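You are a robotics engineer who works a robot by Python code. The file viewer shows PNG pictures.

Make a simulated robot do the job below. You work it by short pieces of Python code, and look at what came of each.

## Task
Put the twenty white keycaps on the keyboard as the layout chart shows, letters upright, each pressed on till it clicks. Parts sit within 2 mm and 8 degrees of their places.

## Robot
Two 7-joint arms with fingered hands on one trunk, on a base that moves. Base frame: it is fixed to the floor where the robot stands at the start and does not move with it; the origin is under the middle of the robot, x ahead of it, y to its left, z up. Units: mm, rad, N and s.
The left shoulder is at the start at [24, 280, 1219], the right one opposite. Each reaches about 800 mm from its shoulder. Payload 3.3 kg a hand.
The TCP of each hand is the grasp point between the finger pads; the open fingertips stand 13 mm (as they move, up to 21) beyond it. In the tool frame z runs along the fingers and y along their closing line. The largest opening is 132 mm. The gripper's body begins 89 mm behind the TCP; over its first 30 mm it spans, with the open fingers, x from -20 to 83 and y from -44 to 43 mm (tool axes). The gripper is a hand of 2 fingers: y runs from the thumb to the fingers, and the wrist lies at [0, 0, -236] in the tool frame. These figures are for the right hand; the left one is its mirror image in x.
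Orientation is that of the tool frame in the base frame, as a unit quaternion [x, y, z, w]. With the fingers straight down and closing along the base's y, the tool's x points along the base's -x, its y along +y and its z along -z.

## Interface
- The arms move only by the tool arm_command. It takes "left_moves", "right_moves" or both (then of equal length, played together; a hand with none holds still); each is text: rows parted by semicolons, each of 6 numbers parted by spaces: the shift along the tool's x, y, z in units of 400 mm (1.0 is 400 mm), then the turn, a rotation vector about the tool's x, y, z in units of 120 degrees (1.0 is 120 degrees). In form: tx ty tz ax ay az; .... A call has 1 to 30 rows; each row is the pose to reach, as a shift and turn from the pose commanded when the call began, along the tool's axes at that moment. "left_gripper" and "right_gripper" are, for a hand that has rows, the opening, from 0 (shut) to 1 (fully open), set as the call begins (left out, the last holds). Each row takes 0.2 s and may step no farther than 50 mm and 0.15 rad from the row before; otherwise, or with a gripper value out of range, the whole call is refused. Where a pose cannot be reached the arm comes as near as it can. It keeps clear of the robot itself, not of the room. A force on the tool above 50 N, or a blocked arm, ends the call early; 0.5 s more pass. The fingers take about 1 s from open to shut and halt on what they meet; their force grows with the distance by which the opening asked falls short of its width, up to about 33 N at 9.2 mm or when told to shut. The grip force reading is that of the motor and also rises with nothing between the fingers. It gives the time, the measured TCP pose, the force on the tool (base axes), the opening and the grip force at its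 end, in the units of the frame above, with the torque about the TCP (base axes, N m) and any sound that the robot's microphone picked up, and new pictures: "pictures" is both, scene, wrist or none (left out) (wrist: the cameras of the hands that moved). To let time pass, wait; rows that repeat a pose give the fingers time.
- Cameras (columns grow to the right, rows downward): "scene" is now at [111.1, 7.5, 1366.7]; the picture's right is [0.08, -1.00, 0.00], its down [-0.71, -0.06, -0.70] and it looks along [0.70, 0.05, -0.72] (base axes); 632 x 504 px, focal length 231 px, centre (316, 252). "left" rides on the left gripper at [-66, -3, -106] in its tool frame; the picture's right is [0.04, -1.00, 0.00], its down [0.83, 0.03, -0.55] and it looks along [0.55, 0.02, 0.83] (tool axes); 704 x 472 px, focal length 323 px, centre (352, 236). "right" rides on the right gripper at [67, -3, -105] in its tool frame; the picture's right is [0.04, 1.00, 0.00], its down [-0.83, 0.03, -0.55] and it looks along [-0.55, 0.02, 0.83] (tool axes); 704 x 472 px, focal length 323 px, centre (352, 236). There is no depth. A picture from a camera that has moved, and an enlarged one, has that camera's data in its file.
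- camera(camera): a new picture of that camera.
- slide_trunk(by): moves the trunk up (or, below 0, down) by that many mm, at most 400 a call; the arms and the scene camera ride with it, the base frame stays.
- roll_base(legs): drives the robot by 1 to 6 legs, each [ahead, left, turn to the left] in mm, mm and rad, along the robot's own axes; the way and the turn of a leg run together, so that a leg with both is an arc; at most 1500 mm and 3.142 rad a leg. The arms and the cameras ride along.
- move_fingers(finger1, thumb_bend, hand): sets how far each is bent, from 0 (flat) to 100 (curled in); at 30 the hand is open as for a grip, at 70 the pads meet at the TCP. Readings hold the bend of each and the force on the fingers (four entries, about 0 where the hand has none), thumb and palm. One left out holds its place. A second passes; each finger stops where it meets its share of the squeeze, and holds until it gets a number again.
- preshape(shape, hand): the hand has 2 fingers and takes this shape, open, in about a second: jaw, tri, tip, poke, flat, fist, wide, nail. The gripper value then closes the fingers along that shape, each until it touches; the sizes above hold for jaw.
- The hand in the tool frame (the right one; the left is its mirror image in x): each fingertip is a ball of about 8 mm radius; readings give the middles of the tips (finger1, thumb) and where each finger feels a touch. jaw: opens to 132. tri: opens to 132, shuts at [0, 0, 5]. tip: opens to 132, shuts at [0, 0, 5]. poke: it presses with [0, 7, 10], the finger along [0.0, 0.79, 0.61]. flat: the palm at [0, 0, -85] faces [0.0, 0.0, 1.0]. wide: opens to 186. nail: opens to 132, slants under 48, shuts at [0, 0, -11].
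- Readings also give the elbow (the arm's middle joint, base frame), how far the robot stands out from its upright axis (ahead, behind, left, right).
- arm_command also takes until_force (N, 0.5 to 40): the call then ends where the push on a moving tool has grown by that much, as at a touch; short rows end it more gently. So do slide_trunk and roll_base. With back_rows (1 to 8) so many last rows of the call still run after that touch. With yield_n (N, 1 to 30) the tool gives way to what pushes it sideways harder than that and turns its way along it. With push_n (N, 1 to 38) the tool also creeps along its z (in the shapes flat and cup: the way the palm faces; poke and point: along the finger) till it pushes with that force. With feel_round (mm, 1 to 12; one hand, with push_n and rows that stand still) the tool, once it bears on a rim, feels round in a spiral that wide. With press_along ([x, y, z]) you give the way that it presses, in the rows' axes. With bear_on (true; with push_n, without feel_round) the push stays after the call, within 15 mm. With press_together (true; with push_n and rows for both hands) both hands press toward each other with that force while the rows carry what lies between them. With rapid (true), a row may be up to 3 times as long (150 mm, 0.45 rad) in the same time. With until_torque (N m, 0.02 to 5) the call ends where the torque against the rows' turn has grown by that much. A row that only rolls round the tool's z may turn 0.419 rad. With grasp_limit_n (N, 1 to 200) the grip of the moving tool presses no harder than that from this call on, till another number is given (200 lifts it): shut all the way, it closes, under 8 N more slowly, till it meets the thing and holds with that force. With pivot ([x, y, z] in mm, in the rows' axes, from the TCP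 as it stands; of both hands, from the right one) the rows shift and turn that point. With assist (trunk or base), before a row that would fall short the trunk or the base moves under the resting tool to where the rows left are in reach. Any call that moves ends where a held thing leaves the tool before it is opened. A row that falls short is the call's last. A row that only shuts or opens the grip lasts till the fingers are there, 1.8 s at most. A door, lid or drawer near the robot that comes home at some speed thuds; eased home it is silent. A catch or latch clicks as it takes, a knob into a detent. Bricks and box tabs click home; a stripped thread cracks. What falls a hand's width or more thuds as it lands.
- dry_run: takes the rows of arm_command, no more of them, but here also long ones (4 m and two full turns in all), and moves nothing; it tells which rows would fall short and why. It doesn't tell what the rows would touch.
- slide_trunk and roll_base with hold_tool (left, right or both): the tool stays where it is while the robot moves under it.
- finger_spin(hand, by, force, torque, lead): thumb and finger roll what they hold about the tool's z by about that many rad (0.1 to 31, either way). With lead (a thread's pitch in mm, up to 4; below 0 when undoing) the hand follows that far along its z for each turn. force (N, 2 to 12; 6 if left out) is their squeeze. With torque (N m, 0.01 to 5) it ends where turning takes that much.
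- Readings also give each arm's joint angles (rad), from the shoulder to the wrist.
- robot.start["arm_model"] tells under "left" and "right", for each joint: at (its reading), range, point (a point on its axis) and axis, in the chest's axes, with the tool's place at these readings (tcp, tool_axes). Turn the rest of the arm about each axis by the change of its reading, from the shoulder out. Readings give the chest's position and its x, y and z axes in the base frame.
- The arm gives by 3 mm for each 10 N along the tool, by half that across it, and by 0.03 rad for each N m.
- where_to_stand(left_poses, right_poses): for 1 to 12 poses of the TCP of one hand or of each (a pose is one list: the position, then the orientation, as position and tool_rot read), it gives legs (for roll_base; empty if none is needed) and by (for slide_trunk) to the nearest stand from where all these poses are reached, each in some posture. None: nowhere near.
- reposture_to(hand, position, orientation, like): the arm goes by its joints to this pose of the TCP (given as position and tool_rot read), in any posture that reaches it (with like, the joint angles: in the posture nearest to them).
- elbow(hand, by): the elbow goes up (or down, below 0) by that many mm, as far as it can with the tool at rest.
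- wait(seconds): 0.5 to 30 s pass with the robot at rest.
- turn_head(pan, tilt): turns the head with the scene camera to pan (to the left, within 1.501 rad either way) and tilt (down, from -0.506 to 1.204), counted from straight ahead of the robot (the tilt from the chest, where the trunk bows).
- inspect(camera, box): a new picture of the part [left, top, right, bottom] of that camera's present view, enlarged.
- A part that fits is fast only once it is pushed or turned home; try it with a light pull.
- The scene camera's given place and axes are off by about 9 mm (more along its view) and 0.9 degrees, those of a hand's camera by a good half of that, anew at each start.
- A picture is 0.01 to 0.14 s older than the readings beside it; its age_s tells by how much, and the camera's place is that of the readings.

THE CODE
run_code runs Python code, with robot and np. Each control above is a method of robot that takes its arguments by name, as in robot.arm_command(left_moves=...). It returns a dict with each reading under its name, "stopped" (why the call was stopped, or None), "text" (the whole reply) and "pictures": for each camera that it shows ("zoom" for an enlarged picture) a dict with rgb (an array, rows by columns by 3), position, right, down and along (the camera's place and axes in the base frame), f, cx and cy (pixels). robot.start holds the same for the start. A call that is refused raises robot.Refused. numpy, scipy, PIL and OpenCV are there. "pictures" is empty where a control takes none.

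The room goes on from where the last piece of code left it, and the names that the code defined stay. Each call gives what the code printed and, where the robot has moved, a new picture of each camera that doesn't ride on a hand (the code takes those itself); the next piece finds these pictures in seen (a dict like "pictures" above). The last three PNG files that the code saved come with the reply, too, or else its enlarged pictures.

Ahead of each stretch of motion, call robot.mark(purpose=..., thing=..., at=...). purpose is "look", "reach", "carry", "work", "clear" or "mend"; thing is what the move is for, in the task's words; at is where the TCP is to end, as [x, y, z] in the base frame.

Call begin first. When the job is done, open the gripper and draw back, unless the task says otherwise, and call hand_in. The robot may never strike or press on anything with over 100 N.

Request:
begin()

```text
The code runs in /workdir/runs/start0.
time: 0.0
left_position: [407.2, 218.8, 1098.7]
left_tool_rot: [0.0, 1.0, 0.0, -0.001]
left_ft_force: [0.0, -0.5, -0.5]
left_ft_torque: [0.01, -0.01, 0.03]
left_opening: 131.8
left_finger_force: 0.0
left_shape: jaw
left_bend: [30.0, 30.0]
left_finger forces: [0.1, 0.0, 0.2, 0.0, 0.0, 0.0]
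left_fingertips: [[-0.3, 73.8, 5.2], [-0.3, -75.5, 4.8]]
left_joint angles: [2.299, 0.363, -1.97, 1.576, -1.461, 0.651, -2.026]
left_elbow: [241.9, 356.6, 1392.7]
right_position: [384.8, -141.1, 1114.6]
right_tool_rot: [0.001, 1.0, 0.0, -0.001]
right_ft_force: [0.7, 0.0, 0.1]
right_ft_torque: [-0.04, -0.03, -0.03]
right_opening: 132.0
right_finger_force: 0.1
right_shape: jaw
right_bend: [30.0, 30.0]
right_finger forces: [0.0, 0.0, 0.0, 0.0, 0.0, 0.0]
right_fingertips: [[-0.8, 74.6, 4.5], [0.8, -74.2, 4.6]]
right_joint angles: [2.313, 0.188, -1.859, 1.553, -1.461, 0.705, 1.299]
right_elbow: [249.4, -306.4, 1405.5]
trunk travel left (down, up): [-500.0, 261.0]
robot x, y, heading: [-1.4, -0.5, 0.003]
stands out: [499.0, 280.0, 430.0, 371.0]
chest position: [7.1, 0.5, 1218.3]
chest axes: [[0.9997, 0.0, -0.0236], [0.0, 1.0, -0.0004], [0.0236, 0.0004, 0.9997]]
head pan, tilt: [0.079, 0.796]
at 0 s; pictures: scene
```

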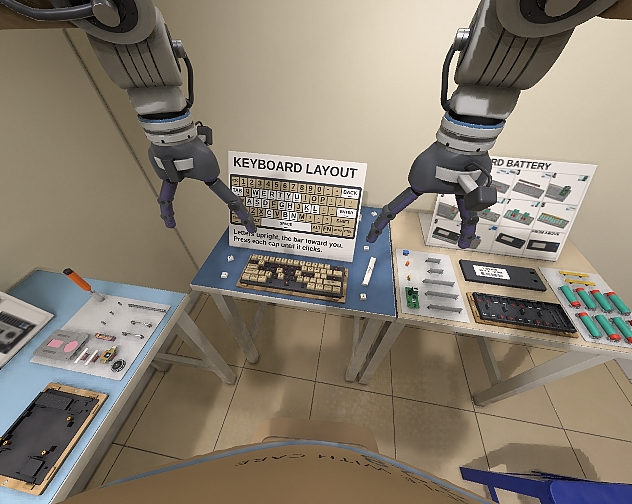

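```python
import pickle
print(robot.start.keys())
print(robot.start['arm_model'])
from PIL import Image
def save(p,name):
    Image.fromarray(np.asarray(p['rgb']).astype(np.uint8)).save(name)
r=robot.inspect(camera='scene',box=[180,140,420,330]); z=r['pictures']['zoom']; print({k:v for k,v in z.items() if k!='rgb'}, z['rgb'].shape); save(z,'z0.png')
r=robot.camera(camera='left'); L0=r['pictures']['left']; save(L0,'l0.png'); print({k:v for k,v in L0.items() if k!='rgb'})
r=robot.camera(camera='right'); R0=r['pictures']['right']; save(R0,'r0.png'); print({k:v for k,v in R0.items() if k!='rgb'})
```

```text
dict_keys(['stopped', 'text', 'time', 'left_position', 'left_tool_rot', 'left_ft_force', 'left_ft_torque', 'left_opening', 'left_finger_force', 'left_shape', 'left_bend', 'left_finger forces', 'left_fingertips', 'left_joint angles', 'left_elbow', 'right_position', 'right_tool_rot', 'right_ft_force', 'right_ft_torque', 'right_opening', 'right_finger_force', 'right_shape', 'right_bend', 'right_finger forces', 'right_fingertips', 'right_joint angles', 'right_elbow', 'trunk travel left (down, up)', 'robot x, y, heading', 'stands out', 'chest position', 'chest axes', 'head pan, tilt', 'pictures', 'arm_model'])
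{'left': {'at': [2.29912, 0.36268, -1.96978, 1.57568, -1.46136, 0.65118, -2.02685], 'range': [[-1.15192, 2.96706], [-0.40143, 2.56563], [-2.56563, 2.56563], [0.03491, 2.51327], [-1.46608, 1.46608], [-2.00713, 2.00713], [-3.00197, 3.00197]], 'point': [[15.2, 213.7, 1.0], [15.2, 279.8, 1.0], [75.9, 310.7, 55.6], [231.9, 358.6, 181.1], [350.5, 197.6, 184.2], [390.5, 216.5, 128.9], [392.0, 216.5, 73.9]], 'axis': [[0.0, -1.0, -0.0004], [-0.6686, -0.0003, 0.7436], [-0.6953, -0.3545, -0.6252], [0.5136, 0.3635, -0.7772], [-0.6977, -0.3503, -0.6249], [-0.4402, 0.8978, -0.0117], [-0.0265, 0.0, 0.9996]], 'slides': [False, False, False, False, False, False, False], 'tcp': [396.8, 216.5, -107.4], 'tool_axes': [[-0.9996, 0.0, -0.0265], [0.0, 1.0, 0.0], [0.0265, 0.0, -0.9996]]}, 'right': {'at': [2.31239, 0.18884, -1.85912, 1.55334, -1.46119, 0.70546, 1.2987], 'range': [[-1.15192, 2.96706], [-0.40143, 2.56563], [-2.56563, 2.56563], [0.03491, 2.51327], [-1.46608, 1.46608], [-2.00713, 2.00713], [-3.00197, 3.00197]], 'point': [[15.2, -214.6, 0.8], [15.2, -280.7, 0.8], [78.3, -297.1, 59.0], [234.6, -308.8, 192.4], [321.7, -128.8, 196.5], [367.3, -141.1, 143.8], [368.8, -141.1, 88.8]], 'axis': [[0.0, -1.0, -0.0004], [0.6784, 0.0003, -0.7347], [0.7216, -0.188, 0.6663], [-0.6112, 0.279, 0.7407], [0.7158, -0.2045, 0.6677], [0.2688, 0.9632, 0.0068], [0.0265, -0.0004, -0.9996]], 'slides': [False, False, False, False, False, False, False], 'tcp': [373.6, -141.2, -92.5], 'tool_axes': [[-0.9996, 0.0001, -0.0265], [0.0001, 1.0, -0.0004], [0.0265, -0.0004, -0.9996]]}}
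{'position': array([ 111.1,    7.5, 1366.7]), 'right': array([ 7.820e-02, -9.969e-01,  1.000e-04]), 'down': array([-0.7145, -0.0561, -0.6974]), 'along': array([ 0.6952,  0.0545, -0.7167]), 'f': 608.5, 'cx': 358.1, 'cy': 296.8, 'age_s': 0.075} (504, 632, 3)
{'position': array([ 474.4,  215.7, 1205. ]), 'right': array([-4.080e-02, -9.992e-01,  2.000e-04]), 'down': array([-0.8323,  0.0341,  0.5533]), 'along': array([-0.5528,  0.0224, -0.833 ]), 'f': 323.4, 'cx': 352.0, 'cy': 236.0, 'age_s': 0.073}
{'position': array([ 317.7, -143. , 1220.9]), 'right': array([-3.900e-02,  9.993e-01, -3.000e-04]), 'down': array([0.8331, 0.0327, 0.5522]), 'along': array([ 0.5518,  0.0213, -0.8337]), 'f': 323.4, 'cx': 352.0, 'cy': 236.0, 'age_s': 0.09}
at 0 s; pictures: z0.png, l0.png, r0.png
```

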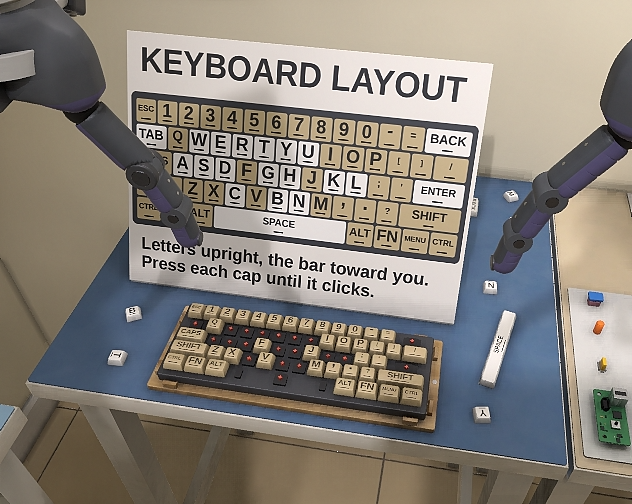

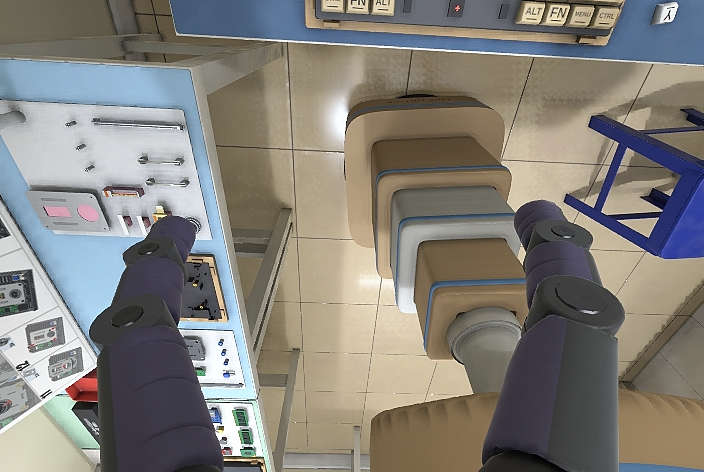

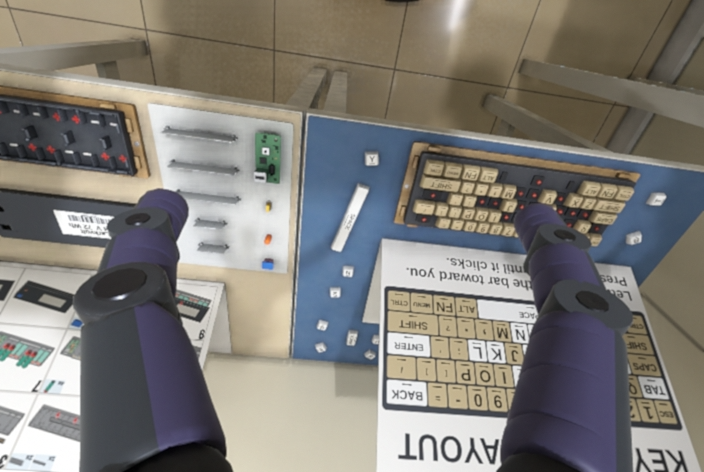

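```python
r=robot.inspect(camera='scene',box=[225,165,370,265]); z=r['pictures']['zoom']; save(z,'z0.png')
r=robot.inspect(camera='right',box=[290,130,450,370]); z=r['pictures']['zoom']; save(z,'z1.png');print(z['rgb'].shape)
r=robot.inspect(camera='scene',box=[215,235,375,315]); z=r['pictures']['zoom']; save(z,'z2.png');print(z['rgb'].shape)
```

```text
(472, 704, 3)
(504, 632, 3)
at 0 s; pictures: z0.png, z1.png, z2.png
```

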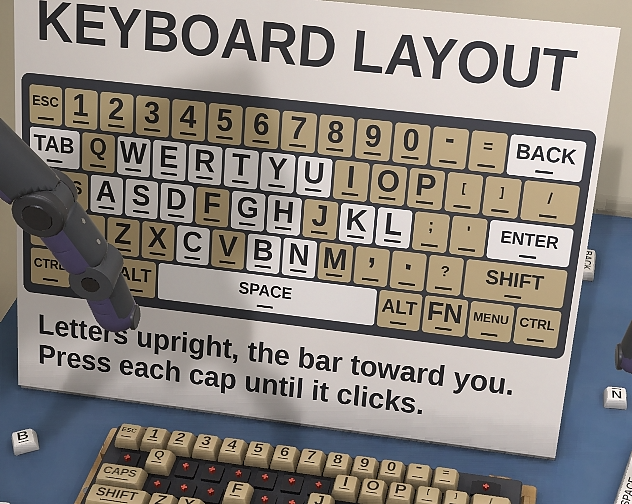

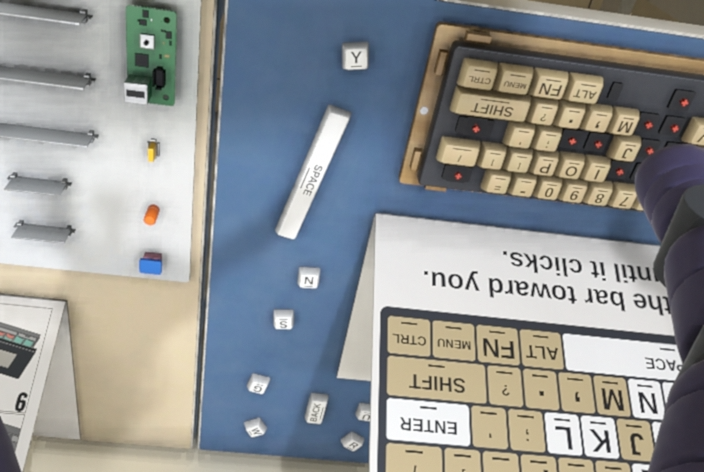

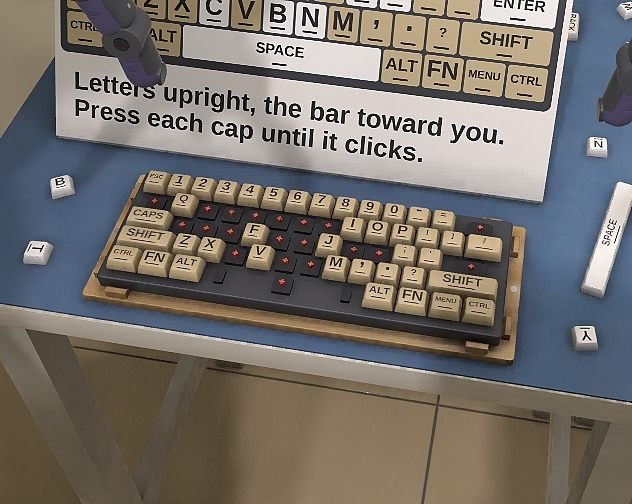

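```python
import numpy as np
from scipy.spatial.transform import Rotation as Rot
np.set_printoptions(precision=2,suppress=True,linewidth=160)
def ray(p,u,v):
    d=np.array(p['along'])+np.array(p['right'])*(u-p['cx'])/p['f']+np.array(p['down'])*(v-p['cy'])/p['f']
    return np.array(p['position'],float),d/np.linalg.norm(d)
def tri(*obs):
    A=np.zeros((3,3));b=np.zeros(3);rs=[]
    for p,u,v in obs:
        o,d=ray(p,u,v);M=np.eye(3)-np.outer(d,d);A+=M;b+=M@o;rs.append((o,M))
    X=np.linalg.solve(A,b)
    return X,[round(float(np.linalg.norm(M@(X-o))),1) for o,M in rs]
def onz(p,u,v,z):
    o,d=ray(p,u,v);return o+d*(z-o[2])/d[2]
def proj(p,X):
    d=np.array(X,float)-np.array(p['position']);zz=d@np.array(p['along'])
    return np.stack([p['cx']+p['f']*(d@np.array(p['right']))/zz,p['cy']+p['f']*(d@np.array(p['down']))/zz],-1)
S2=robot.inspect(camera='scene',box=[215,235,375,315])['pictures']['zoom']
R1=robot.inspect(camera='right',box=[290,130,450,370])['pictures']['zoom']
S0=robot.inspect(camera='scene',box=[180,140,420,330])['pictures']['zoom']
print('Y',tri((S2,585,336),(R1,356,57),(L0,667,14)))
print('N',tri((S2,597,144),(R1,309,279)))
print('back stem',tri((S2,480,227),(R1,458,176)))
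print('enter stem',tri((S2,471,267),(R1,476,128)))
print('space stem',tri((S2,282,282),(R1,684,101),(L0,457,8)))
print('chart br',tri((S2,542,202),(R1,376,214)))
print('table corner',tri((S0,568,465),(R0,306,114)))
print('table far corner',tri((S0,548,183),(R0,294,358)))
print('W',tri((S0,511,195),(R1,255,428)))
```

```text
Y (array([ 471.26, -101.7 ,  815.47]), [12.1, 11.1, 5.1])
N (array([ 691.2 , -129.23,  789.64]), [12.3, 12.3])
back stem (array([557.41, -24.88, 826.24]), [10.9, 10.9])
enter stem (array([516.6 , -19.24, 829.28]), [10.8, 10.8])
space stem (array([485.19, 114.99, 836.03]), [12.1, 10.7, 5.1])
chart br (array([612.82, -77.29, 797.18]), [11.2, 11.2])
table corner (array([ 415.39, -183.02,  828.52]), [11.9, 11.9])
table far corner (array([1011.41, -255.8 ,  736.16]), [10.0, 10.0])
W (array([ 978.32, -190.35,  730.16]), [10.8, 10.8])
at 0 s; pictures: 008_zoom.png, 009_zoom.png, 010_zoom.png
```

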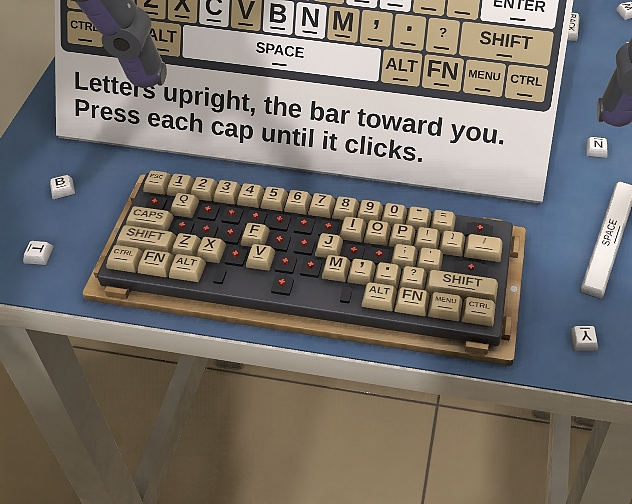

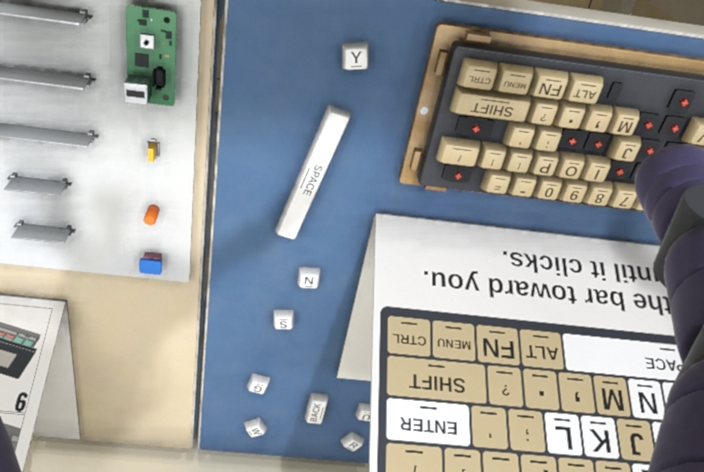

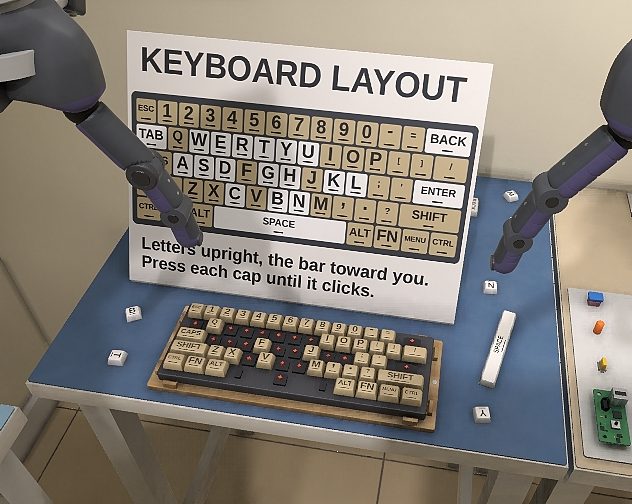

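```python
def zoom(cam,cu,cv,k=6):
    W,H=(632,504) if cam=='scene' else (704,472)
    w,h=W/k,H/k
    l=min(max(cu-w/2,0),W-w);t=min(max(cv-h/2,0),H-h)
    return robot.inspect(camera=cam,box=[l,t,l+w,t+h])['pictures']['zoom']
Sa=zoom('scene',270,272);Sb=zoom('scene',330,275);Ra=zoom('right',455,190)
for n,p in (('a',Sa),('b',Sb),('c',Ra)): save(p,n+'.png');print({k:v for k,v in p.items() if k!='rgb'})
```

```text
{'position': array([ 111.1,    7.5, 1366.7]), 'right': array([ 0.08, -1.  ,  0.  ]), 'down': array([-0.71, -0.06, -0.7 ]), 'along': array([ 0.7 ,  0.05, -0.72]), 'f': 1385.7, 'cx': 591.8, 'cy': 132.1, 'age_s': 0.075}
{'position': array([ 111.1,    7.5, 1366.7]), 'right': array([ 0.08, -1.  ,  0.  ]), 'down': array([-0.71, -0.06, -0.7 ]), 'along': array([ 0.7 ,  0.05, -0.72]), 'f': 1385.7, 'cx': 232.1, 'cy': 114.1, 'age_s': 0.075}
{'position': array([ 317.7, -143. , 1220.9]), 'right': array([-0.04,  1.  , -0.  ]), 'down': array([0.83, 0.03, 0.55]), 'along': array([ 0.55,  0.02, -0.83]), 'f': 1939.6, 'cx': -265.6, 'cy': 511.8, 'age_s': 0.09}
at 0 s; pictures: a.png, b.png, c.png
```

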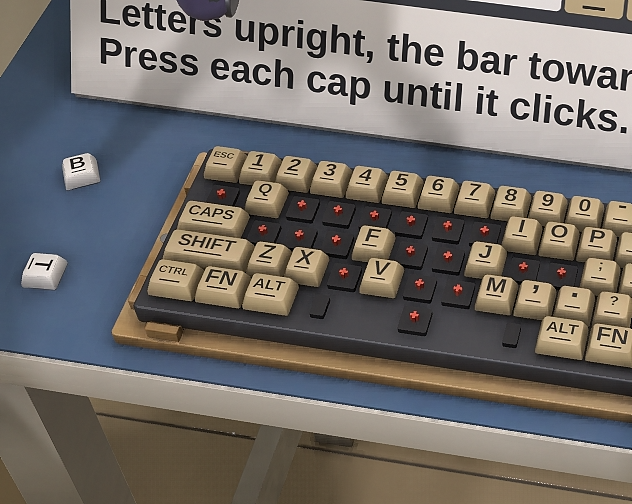

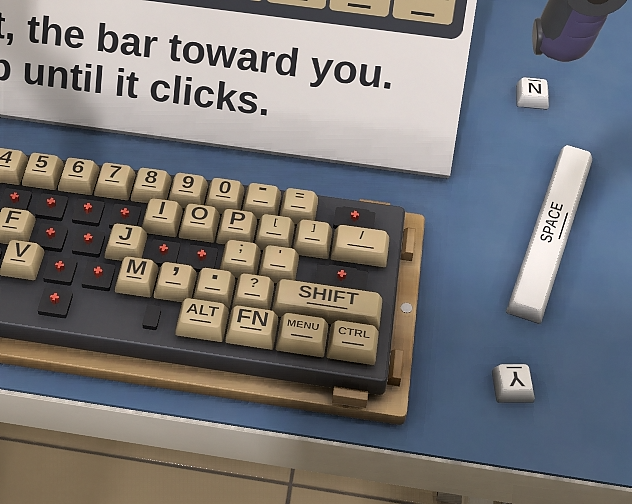

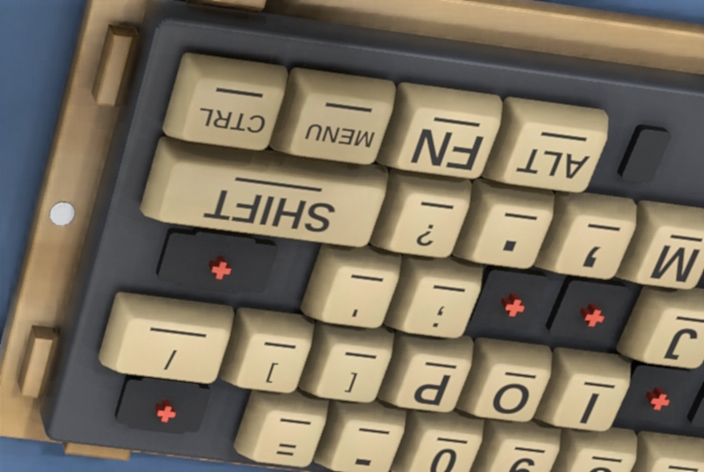

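```python
import cv2
from scipy import ndimage as ndi
from scipy.optimize import least_squares
def reds(p,minarea=6):
    a=np.asarray(p['rgb']).astype(float)
    m=(a[...,0]>1.55*a[...,1])&(a[...,0]>1.55*a[...,2])&(a[...,0]>90)
    lab,n=ndi.label(ndi.binary_closing(m))
    out=[]
    for i in range(1,n+1):
        ys,xs=np.nonzero(lab==i)
        if len(ys)>=minarea: out.append((xs.mean()+.5,ys.mean()+.5,len(ys)))
    return np.array(out)
Rb=zoom('right',545,195);Rc=zoom('right',610,200);La=zoom('left',457,10)
for p in (Sa,Sb,Ra,Rb,Rc,La): print(reds(p))
save(Rb,'a.png');save(Rc,'b.png');save(La,'c.png')
KEY={'BACK':(14.0,0),'TAB':(.75,1),'W':(3,1),'E':(4,1),'R':(5,1),'T':(6,1),'Y':(7,1),'U':(8,1),'A':(2.25,2),'S':(3.25,2),'D':(4.25,2),'G':(6.25,2),'H':(7.25,2),'K':(9.25,2),'L':(10.25,2),'ENTER':(13.875,2),'C':(4.75,3),'B':(6.75,3),'N':(7.75,3),'SPACE':(6.875,4)}
```

```text
[[221.   192.05  38.  ]
 [301.84 203.82  38.  ]
 [337.45 208.92  38.  ]
 [374.35 213.68  39.  ]
 [410.4  219.5   40.  ]
 [447.27 225.27  48.  ]
 [262.36 228.19  35.  ]
 [484.82 229.63  31.  ]
 [299.39 233.5   37.  ]
 [335.91 238.68  34.  ]
 [410.73 249.76  39.  ]
 [447.45 254.75  40.  ]
 [523.4  265.85  40.  ]
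 [343.27 271.65  40.  ]
 [561.6  271.47  39.  ]
 [419.26 283.32  45.  ]
 [457.81 289.48  62.  ]
 [414.26 315.81  58.  ]]
[[ 14.44 195.82  34.  ]
 [ 51.01 200.96  37.  ]
 [ 87.68 207.29  39.  ]
 [124.88 211.53  39.  ]
 [354.94 214.31  32.  ]
 [ 50.61 231.47  35.  ]
 [ 88.17 236.72  40.  ]
 [163.29 247.92  38.  ]
 [201.58 253.42  39.  ]
 [ 59.14 265.25  44.  ]
 [ 98.25 270.96  56.  ]
 [342.07 273.77  30.  ]
 [ 54.4  297.79  51.  ]]
[[221.3  270.56 240.  ]
 [515.09 307.91 246.  ]
 [594.72 318.   237.  ]
 [660.17 401.95 222.  ]
 [166.36 414.01 220.  ]]
[[316.66 158.81 320.  ]
 [208.24 227.69 290.  ]
 [287.93 238.02 299.  ]
 [446.4  258.61 289.  ]
 [ 54.92 287.93 245.  ]
 [212.59 307.38 255.  ]
 [444.45 337.05 264.  ]
 [520.93 347.16 249.  ]
 [596.35 357.06 246.  ]
 [120.41 371.51 226.  ]
 [497.51 417.97 270.  ]
 [664.74 439.41 221.  ]]
[[ 57.12 229.2  264.  ]
 [ 54.89 307.32 240.  ]
 [131.2  317.57 224.  ]
 [206.9  327.42 229.  ]
 [108.46 388.37 236.  ]
 [275.03 409.5  205.  ]]
[[354.68  50.11 442.  ]]
at 0 s; pictures: a.png, b.png, c.png
```

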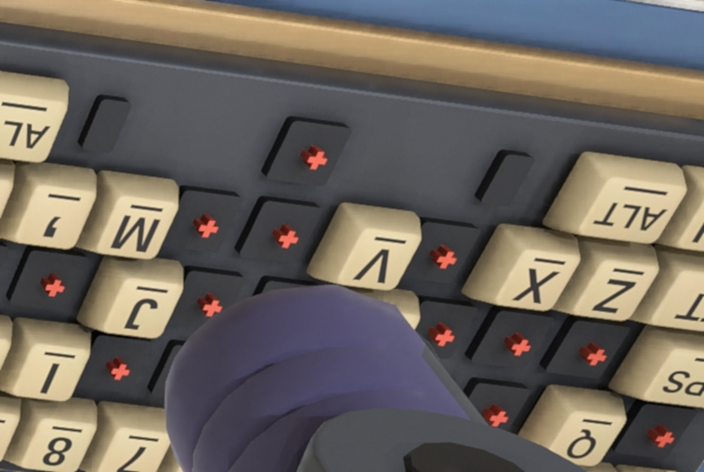

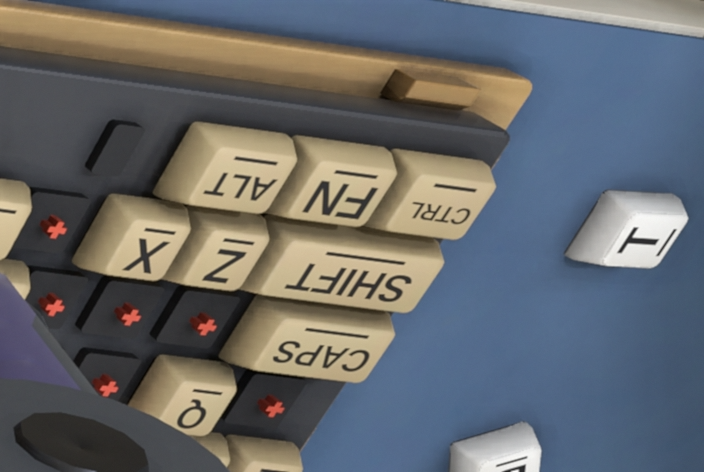

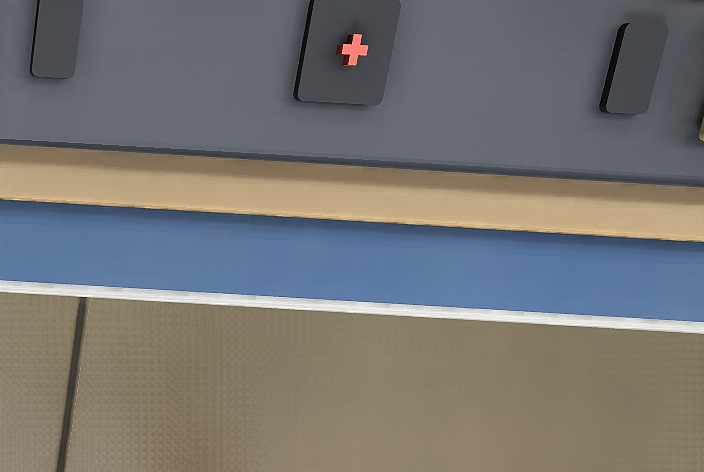

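```python
def stem_xyz(k,kb,pitch=19.05):
    u,row=KEY[k] if isinstance(k,str) else k
    a=(u-7.5)*pitch; b=(2-row)*pitch   # a: to the right, b: to the back
    c,s=np.cos(kb[3]),np.sin(kb[3])
    return np.array([kb[0]+b*c+a*s, kb[1]+b*s-a*c, kb[2]])
def corr(p,e):
    # e: 3 shift (cam axes, mm), 3 rot (cam axes, rad)
    Rm=np.stack([p['right'],p['down'],p['along']],1).astype(float)
    U,_,Vt=np.linalg.svd(Rm);Rm=U@Vt
    R2=Rm@Rot.from_rotvec(e[3:6]).as_matrix()
    q=dict(p);q['position']=np.array(p['position'])+Rm@e[:3];q['right'],q['down'],q['along']=R2.T
    return q
obs=[]
for k,(u,v,_) in zip('TAB W E R T Y A U S D G H K C L B N SPACE'.split(),reds(Sa)): obs.append(('s',Sa,k,u,v))
for k,(u,v,_) in zip('R T Y U BACK G H K L B N ENTER SPACE'.split(),reds(Sb)): obs.append(('s',Sb,k,u,v))
for k,(u,v,_) in zip('ENTER L K U BACK'.split(),reds(Ra)): obs.append(('r',Ra,k,u,v))
for k,(u,v,_) in zip('SPACE N B C K H D S A U W TAB'.split(),reds(Rb)): obs.append(('r',Rb,k,u,v))
obs.append(('l',La,'SPACE',354.7,50.1))
for cam in 'sr':
    def res(x):
        return np.concatenate([proj(p,stem_xyz(k,x[:4],x[4]))-[u,v] for c,p,k,u,v in obs if c==cam]+[[(x[4]-19.05)*100]])
    s=least_squares(res,[520,100,830,0,19.05]);print(cam,s.x,np.degrees(s.x[3]),np.sqrt(np.mean(s.fun**2)))
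def res(x):
    E={'s':x[4:10],'r':x[10:16],'l':x[16:22]}
    r=[(proj(corr(p,E[c]),stem_xyz(k,x[:4],x[22]))-[u,v])/0.6 for c,p,k,u,v in obs]
    r+=[E['s'][:3]/6,E['s'][3:]/np.radians(.55),E['r'][:3]/3,E['r'][3:]/np.radians(.3),E['l'][:3]/3,E['l'][3:]/np.radians(.3),[(x[22]-19.05)/0.5]]
    return np.concatenate(r)
s=least_squares(res,np.r_[520,100,830,0,np.zeros(18),19.05],x_scale='jac');x=s.x
print(x[:3],np.degrees(x[3]),x[22]);
for i in (4,10,16):print(x[i:i+3],np.degrees(x[i+3:i+6]))
print(s.fun)
```

```text
s [535.81 107.26 835.91  -0.1   19.05] -5.723863887287712 0.6507852153626363
r [522.1   95.66 824.4   -0.1   19.05] -5.63877263410964 0.8252988313967239
[517.53  97.86 830.29] -5.684457220350352 18.88796934195492
[-2.69  3.64 -5.67] [-1.17  0.85 -0.15]
[0.69 0.64 1.3 ] [0.31 0.59 0.18]
[ 1.26 -0.23 -0.58] [0.03 0.08 0.04]
[ 0.24  0.32 -0.23 -0.2   0.66 -0.14 -0.26  0.54  0.57 -0.51  0.4  -1.41  0.2   0.43 -0.56  0.08 -0.5   0.39  0.01  0.64 -0.84  0.08  0.43  0.78 -0.11  0.51
  0.11  0.36 -0.19  0.32 -0.05 -0.5  -0.5  -1.38 -0.45 -0.59  0.08  0.29  0.05  0.4   0.22 -1.45 -0.16  0.26  0.8  -0.14 -0.15  0.55 -0.28  0.83  0.58  0.39
  0.35  0.41  0.65 -0.38 -0.74 -0.52 -0.1   0.29 -0.18 -0.56 -0.3  -0.69 -0.39 -0.73 -0.35 -0.69 -0.05 -0.77  0.25  0.21 -0.02  1.23  0.11  0.74  0.49  0.93
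 -0.18  1.05 -0.2  -0.41 -0.36  0.54  0.    0.24 -0.37 -0.47  0.1  -0.93  0.06  0.11  1.77  0.54 -0.52 -1.03  0.01 -0.   -0.45  0.61 -0.95 -2.14  1.55 -0.27
  0.23  0.21  0.43  1.04  1.97  0.59  0.42 -0.08 -0.19  0.11  0.26  0.15 -0.32]
at 0 s; pictures: none, as the robot has not moved
```

```python
E={'s':x[4:10].copy(),'r':x[10:16].copy(),'l':x[16:22].copy()};KB=x[:4].copy()
cS=lambda p:corr(p,E['s']);cR=lambda p:corr(p,E['r']);cL=lambda p:corr(p,E['l'])
print('Y',tri((cS(S2),585,336),(cR(R1),356,57),(cL(L0),667,14)))
print('N',tri((cS(S2),597,144),(cR(R1),309,279)))
print('chart br',tri((cS(S2),542,202),(cR(R1),376,214)))
print('table corner',tri((cS(S0),568,465),(cR(R0),306,114)))
print('table far corner',tri((cS(S0),548,183),(cR(R0),294,358)))
print('W',tri((cS(S0),511,195),(cR(R1),255,428)))
zt=805
for n,(u,v) in dict(bl=(129,280),br=(455,324),tfl=(26,381),tfr=(568,465),far=(548,183),B=(134,314),T=(117,358)).items(): print(n,onz(cS(S0),u,v,zt))
for n,(u,v) in dict(rear=(338,377),front=(376,214),Y=(356,57),N=(309,279),S=(284,320),G=(258,384),W=(255,428),BACK=(316,408),R=(352,441),U=(364,411),far=(198,452)).items(): print(n,onz(cR(R1),u,v,zt))
# chart top: lies above the middle of the two feet
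a=onz(cR(R1),338,377,zt);b=onz(cR(R1),376,214,zt);m=(a+b)/2
o,d=ray(cS(S0),492,64);t=(m[0]-o[0])/d[0];print('top right',o+t*d)
save(zoom('right',345,330,5),'a.png');save(zoom('right',350,265,5),'b.png');save(zoom('scene',375,225,6),'c.png')
```

```text
Y (array([ 467.3 , -105.61,  807.53]), [0.2, 1.0, 1.0])
N (array([ 661.67, -129.69,  805.87]), [0.9, 0.9])
chart br (array([593.85, -79.8 , 804.9 ]), [0.0, 0.0])
table corner (array([ 414.07, -189.69,  804.79]), [1.3, 1.3])
table far corner (array([ 866.55, -228.1 ,  823.31]), [0.8, 0.8])
W (array([ 865.63, -178.02,  798.56]), [0.7, 0.7])
bl [635.11 336.33 805.  ]
br [594.02 -81.61 805.  ]
tfl [471.65 398.6  805.  ]
tfr [ 414.74 -188.59  805.  ]
far [ 893.55 -236.31  805.  ]
B [578.42 311.26 805.  ]
T [510.88 309.12 805.  ]
rear [779.52 -98.47 805.  ]
front [593.76 -79.82 805.  ]
Y [ 467.15 -105.22  805.  ]
N [ 661.29 -130.07  805.  ]
S [ 708.53 -150.42  805.  ]
G [ 791.49 -173.95  805.  ]
W [ 856.2 -177.5  805. ]
BACK [ 824.12 -117.4   805.  ]
R [873.91 -78.35 805.  ]
U [827.15 -69.88 805.  ]
far [ 896.4  -236.97  805.  ]
top right [ 686.64  -84.77 1089.58]
at 0 s; pictures: a.png, b.png, c.png
```

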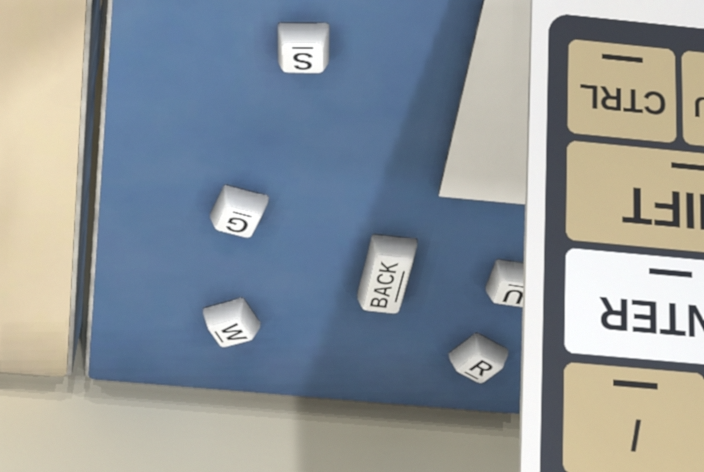

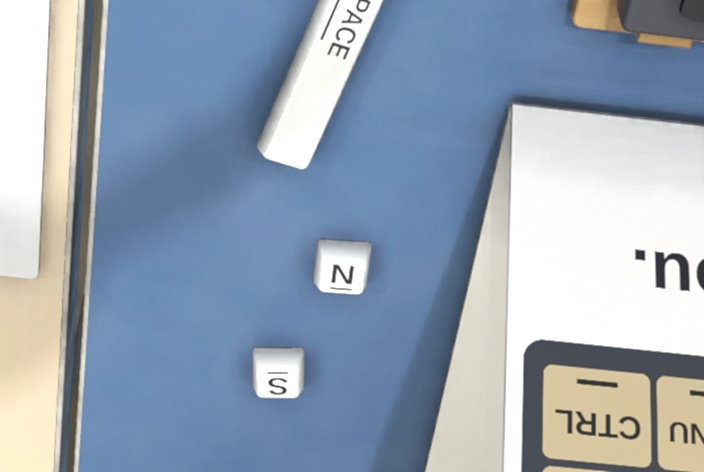

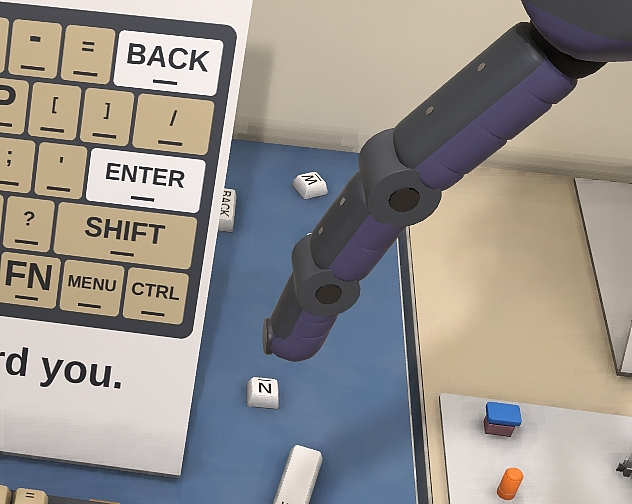

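```python
Q=[0,1,0,0]
for name,P in dict(W=[850,-177,812],R=[870,-78,812],mid=[870,100,812],left=[890,300,812]).items():
    for side in ('right','left'):
        try:
            r=robot.where_to_stand(**{side+'_poses':[P+Q]})
            print(name,side,r['text'][:300])
        except Exception as e: print(name,side,e)
r=robot.where_to_stand(right_poses=[[870,100,812]+Q,[520,100,840]+Q,[700,0,1130]+Q]);print(r)
save(zoom('left',440,220,1.7),'a.png')
save(zoom('scene',300,340,2.2),'b.png')
```

```text
W right legs: [[225.0, 75.0, 0.0], [0.0, 0.0, 0.524]]
by: -200.0
W left legs: [[150.0, -225.0, 0.0], [0.0, 0.0, -1.047]]
by: -100.0
R right legs: [[225.0, 75.0, 0.0], [0.0, 0.0, 1.047]]
by: 0.0
R left legs: [[150.0, -150.0, 0.0], [0.0, 0.0, -1.047]]
by: -200.0
mid right legs: [[225.0, 75.0, 0.0], [0.0, 0.0, 1.047]]
by: 0.0
mid left legs: [[225.0, 75.0, 0.0], [0.0, 0.0, -1.047]]
by: 0.0
left right legs: [[225.0, 150.0, 0.0], [0.0, 0.0, 1.571]]
by: 0.0
left left legs: [[225.0, 150.0, 0.0], [0.0, 0.0, -1.047]]
by: 0.0
{'stopped': None, 'text': 'legs: [[225.0, 150.0, 0.0], [0.0, 0.0, 1.047]]\nby: 100.0', 'legs': [[225.0, 150.0, 0.0], [0.0, 0.0, 1.047]], 'by': 100.0, 'pictures': {}}
at 0 s; pictures: scene, a.png, b.png
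```

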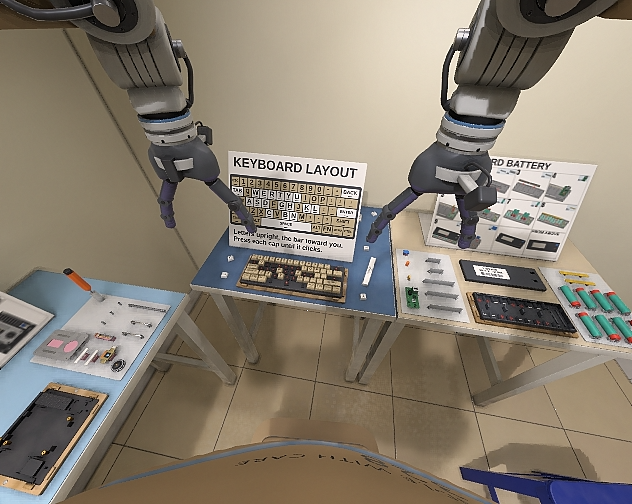

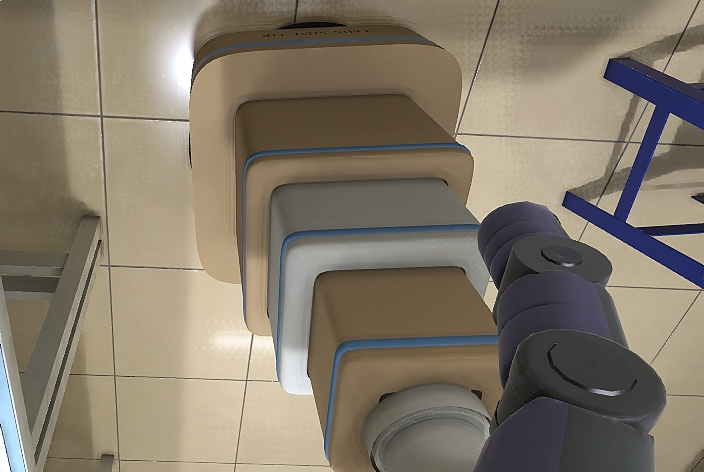

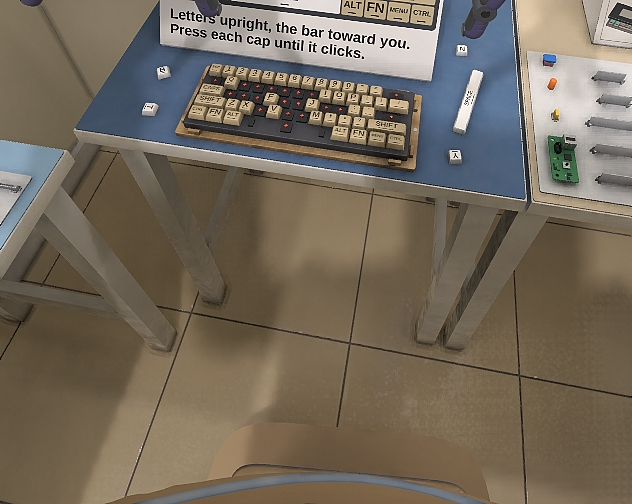

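```python
Sf=cS(zoom('scene',300,340,2.2));Lb=cL(zoom('left',440,220,1.7));Sc=cS(robot.start['pictures']['scene'])
for n,(u,v) in dict(legFL=(212,303),legFR=(428,343),legR2=(455,349),legLeftTable=(165,350)).items(): print(n,onz(Sf,u,v,0))
print('left table corner',onz(Sf,70,152,802), onz(Sc,35,270,802), onz(Sc,60,504,802))
def mirror(p,a,b,y0=0):
    q=dict(p);M=np.array([1,-1,1.]);q['position']=np.array(p['position'])*M+[0,2*y0,0]
    for k in('right','down','along'):q[k]=np.array(p[k])*M
    return tri((p,*a),(q,*b))
print('base top',mirror(Lb,(200,68),(450,52)))
print('seg1 bottom',mirror(Lb,(240,104),(410,96)))
print('seg1 top',mirror(Lb,(248,158),(468,147)))
print('seg2 bottom',mirror(Lb,(273,187),(445,180)))
print('seg2 top',mirror(Lb,(287,234),(484,226)))
print('seg3 bottom',mirror(Lb,(316,274),(465,268)))
for z in (150,200,250,300): print(z,onz(Sf,345,426,z),onz(Sf,218,445,z),onz(Sf,480,450,z),onz(Lb,320,44,z))
print('stool',onz(Lb,612,70,0),onz(Lb,570,198,0),onz(Sc,463,470,0))
print('left leg',onz(Lb,92,216,0))
```

```text
legFL [506.17 373.87   0.  ]
legFR [ 454.65 -169.64    0.  ]
legR2 [ 446.35 -234.12    0.  ]
legLeftTable [393.66 458.36   0.  ]
left table corner [438.07 389.45 802.  ] [486.83 892.83 802.  ] [ 32.05 419.75 802.  ]
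base top (array([219.94, 227.47, 163.08]), [4.6, 4.6])
seg1 bottom (array([156.48, 156.04, 195.23]), [0.9, 0.9])
seg1 top (array([157.78, 159.3 , 449.79]), [1.7, 1.7])
seg2 bottom (array([120.45, 124.45, 475.36]), [0.4, 0.4])
seg2 top (array([121.88, 121.92, 612.45]), [0.6, 0.6])
seg3 bottom (array([ 87.51,  90.26, 652.65]), [0.5, 0.5])
150 [257.69  17.13 150.  ] [210.76 257.01 150.  ] [ 238.76 -243.21  150.  ] [245.37   7.39 150.  ]
200 [251.39  16.83 200.  ] [206.39 246.86 200.  ] [ 233.24 -232.83  200.  ] [256.24  17.2  200.  ]
250 [245.1   16.52 250.  ] [202.02 236.71 250.  ] [ 227.72 -222.45  250.  ] [267.11  27.01 250.  ]
300 [238.81  16.21 300.  ] [197.66 226.56 300.  ] [ 222.21 -212.07  300.  ] [277.99  36.82 300.  ]
stool [ 134.2  -649.69    0.  ] [-170.73 -660.05    0.  ] [ 143.22 -643.42    0.  ]
left leg [-171.78  513.59    0.  ]
at 0 s; pictures: 032_zoom.png, 033_zoom.png
```

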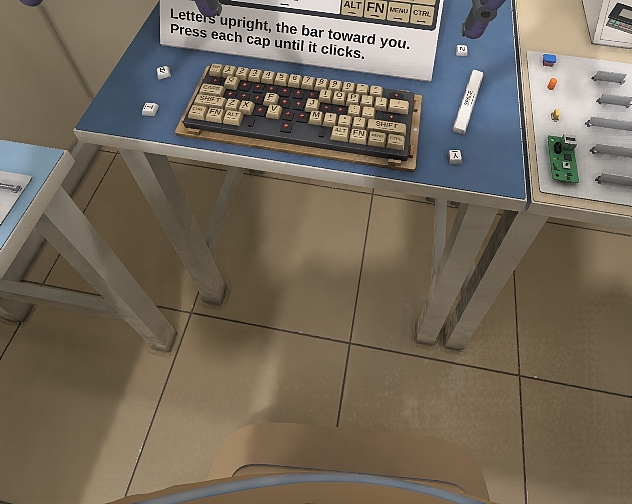

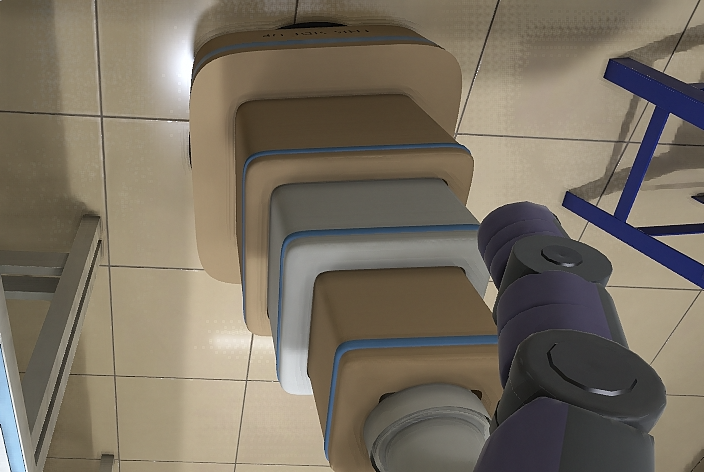

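```python
AM=robot.start['arm_model']
def fk(side,q):
    m=AM[side];Rm=np.eye(3);t=np.zeros(3);pts=[];axs=[]
    for i in range(7):
        a=np.array(m['axis'][i]);a=a/np.linalg.norm(a);p=np.array(m['point'][i])
        pts.append(Rm@p+t);axs.append(Rm@a)
        K=np.array([[0,-a[2],a[1]],[a[2],0,-a[0]],[-a[1],a[0],0]]);th=q[i]-m['at'][i]
        Ri=np.eye(3)+np.sin(th)*K+(1-np.cos(th))*K@K
        t=t+Rm@(p-Ri@p);Rm=Rm@Ri
    return Rm@np.array(m['tcp'])+t,Rm@np.array(m['tool_axes']).T,np.array(pts),np.array(axs)
st=robot.start
C=np.array(st['chest axes']).T;c0=np.array(st['chest position'])
for sd in('left','right'):
    p,Rm,pts,ax=fk(sd,st[sd+'_joint angles']);print(C@p+c0,st[sd+'_position'],C@pts[3]+c0,st[sd+'_elbow'])
    p,Rm,pts,ax=fk(sd,np.zeros(7));print(p);print(pts);print(ax);print(Rm)
save(zoom('scene',250,300,3.5),'a.png');save(zoom('scene',390,205,6),'b.png');save(zoom('right',290,360,6),'c.png')
```

```text
[ 401.26  217.04 1101.37] [407.2, 218.8, 1098.7] [ 243.21  359.26 1393.68] [241.9, 356.6, 1392.7]
[  18.33  280.17 -795.34]
[[  15.2   213.7     1.  ]
 [  15.18  279.8     1.04]
 [  15.54  279.78  -86.25]
 [  44.64  279.88 -290.05]
 [  17.12  279.98 -488.14]
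 [  17.43  280.01 -558.96]
 [  17.61  280.06 -613.98]]
[[ 0. -1. -0.]
 [ 1. -0.  0.]
 [-0. -0.  1.]
 [ 0. -1. -0.]
 [ 1.  0.  0.]
 [-0. -1. -0.]
 [-0. -0.  1.]]
[[-0.  1.  0.]
 [ 1.  0.  0.]
 [ 0.  0. -1.]]
[ 378.56 -140.49 1117.27] [384.8, -141.1, 1114.6] [ 246.07 -307.98 1405.38] [249.4, -306.4, 1405.5]
[  18.32 -280.46 -795.65]
[[  15.2  -214.6     0.8 ]
 [  15.22 -280.7     0.76]
 [  15.53 -280.64  -86.64]
 [  44.62 -280.56 -290.39]
 [  17.13 -280.5  -488.5 ]
 [  17.44 -280.53 -559.27]
 [  17.63 -280.54 -614.29]]
[[ 0. -1. -0.]
 [-1.  0. -0.]
 [ 0.  0. -1.]
 [-0. -1. -0.]
 [-1. -0. -0.]
 [ 0. -1. -0.]
 [ 0.  0. -1.]]
[[-0.  1.  0.]
 [ 1.  0.  0.]
 [ 0.  0. -1.]]
at 0 s; pictures: a.png, b.png, c.png
```

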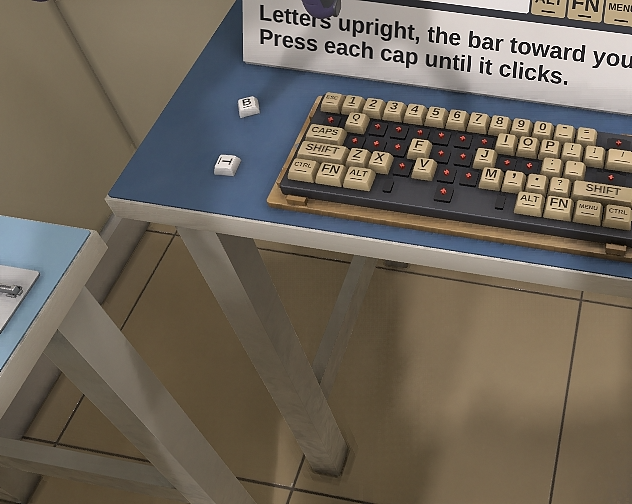

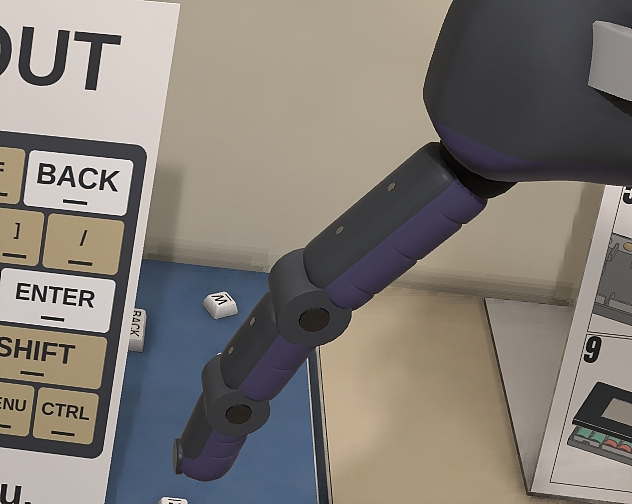

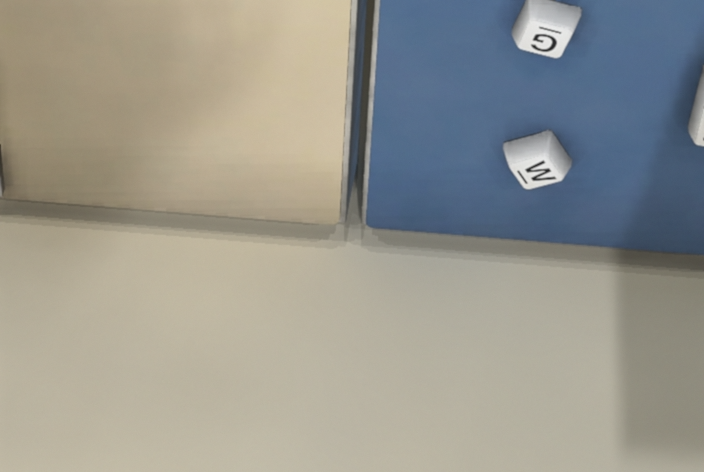

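```python
Sw=cS(zoom('scene',250,300,3.5));Sx=cS(zoom('scene',390,205,6));Rx=cR(zoom('right',290,360,6))
YAW=KB[3]
ef=np.array([np.cos(YAW),np.sin(YAW),0]);el=np.array([-np.sin(YAW),np.cos(YAW),0]);ez=np.array([0,0,1.])
def T(P): P=np.array(P,float)-[KB[0],KB[1],0];return np.array([P@ef,P@el,P[2]])   # table frame: ahead, left of keyboard centre
def Ti(P): return np.array([KB[0],KB[1],0])+P[0]*ef+P[1]*el+P[2]*ez
print('room corner floor',T(onz(Sw,148,226,0)),T(onz(Sw,178,230,0)),T(onz(Sw,395,268,0)))
print('table corners',T(onz(Sw,105,198,802)),T(onz(Rx,368,227,802)),T(onz(Rx,700,254,802)),T(onz(Sx,150,260,802)))
print('wall shadow edge of chart',[T(a) for a in [tri((Sx,182,180),(Rx,622,445))[0]]],tri((Sx,182,180),(Rx,622,445))[1])
for n,P in dict(bl=[635.11,336.33,805],br=[594.02,-81.61,805],rear=[779.52,-98.47,805],top=[686.64,-84.77,1089.58],W=[856.2,-177.5,805],R=[873.91,-78.35,805],U=[827.15,-69.88,805],legL=[506,374,0],legR=[455,-170,0]).items():print(n,T(P))
print('other chart',[T(onz(Sx,u,v,802)) for u,v in ((485,297),(530,495))])
```

```text
room corner floor [340.3  779.91   0.  ] [342.06 717.61   0.  ] [335.55 273.45   0.  ]
table corners [-75.76 296.36 802.  ] [ 409.83 -294.12  802.  ] [ 410.14 -179.63  802.  ] [ 408.86 -191.44  802.  ]
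wall shadow edge of chart [array([ 418.89, -203.11,  864.11])] [3.1, 3.1]
bl [ 93.38 248.95 805.  ]
br [  93.89 -171.01  805.  ]
rear [ 280.14 -169.41  805.  ]
top [ 186.36 -164.98 1089.58]
W [ 364.28 -240.46  805.  ]
R [ 372.08 -140.04  805.  ]
U [ 324.71 -136.24  805.  ]
legL [-38.83 273.64   0.  ]
legR [ -35.69 -272.73    0.  ]
other chart [array([ 408.63, -414.87,  802.  ]), array([ 218.97, -416.24,  802.  ])]
at 0 s; pictures: 037_zoom.png, 038_zoom.png, 039_zoom.png
```

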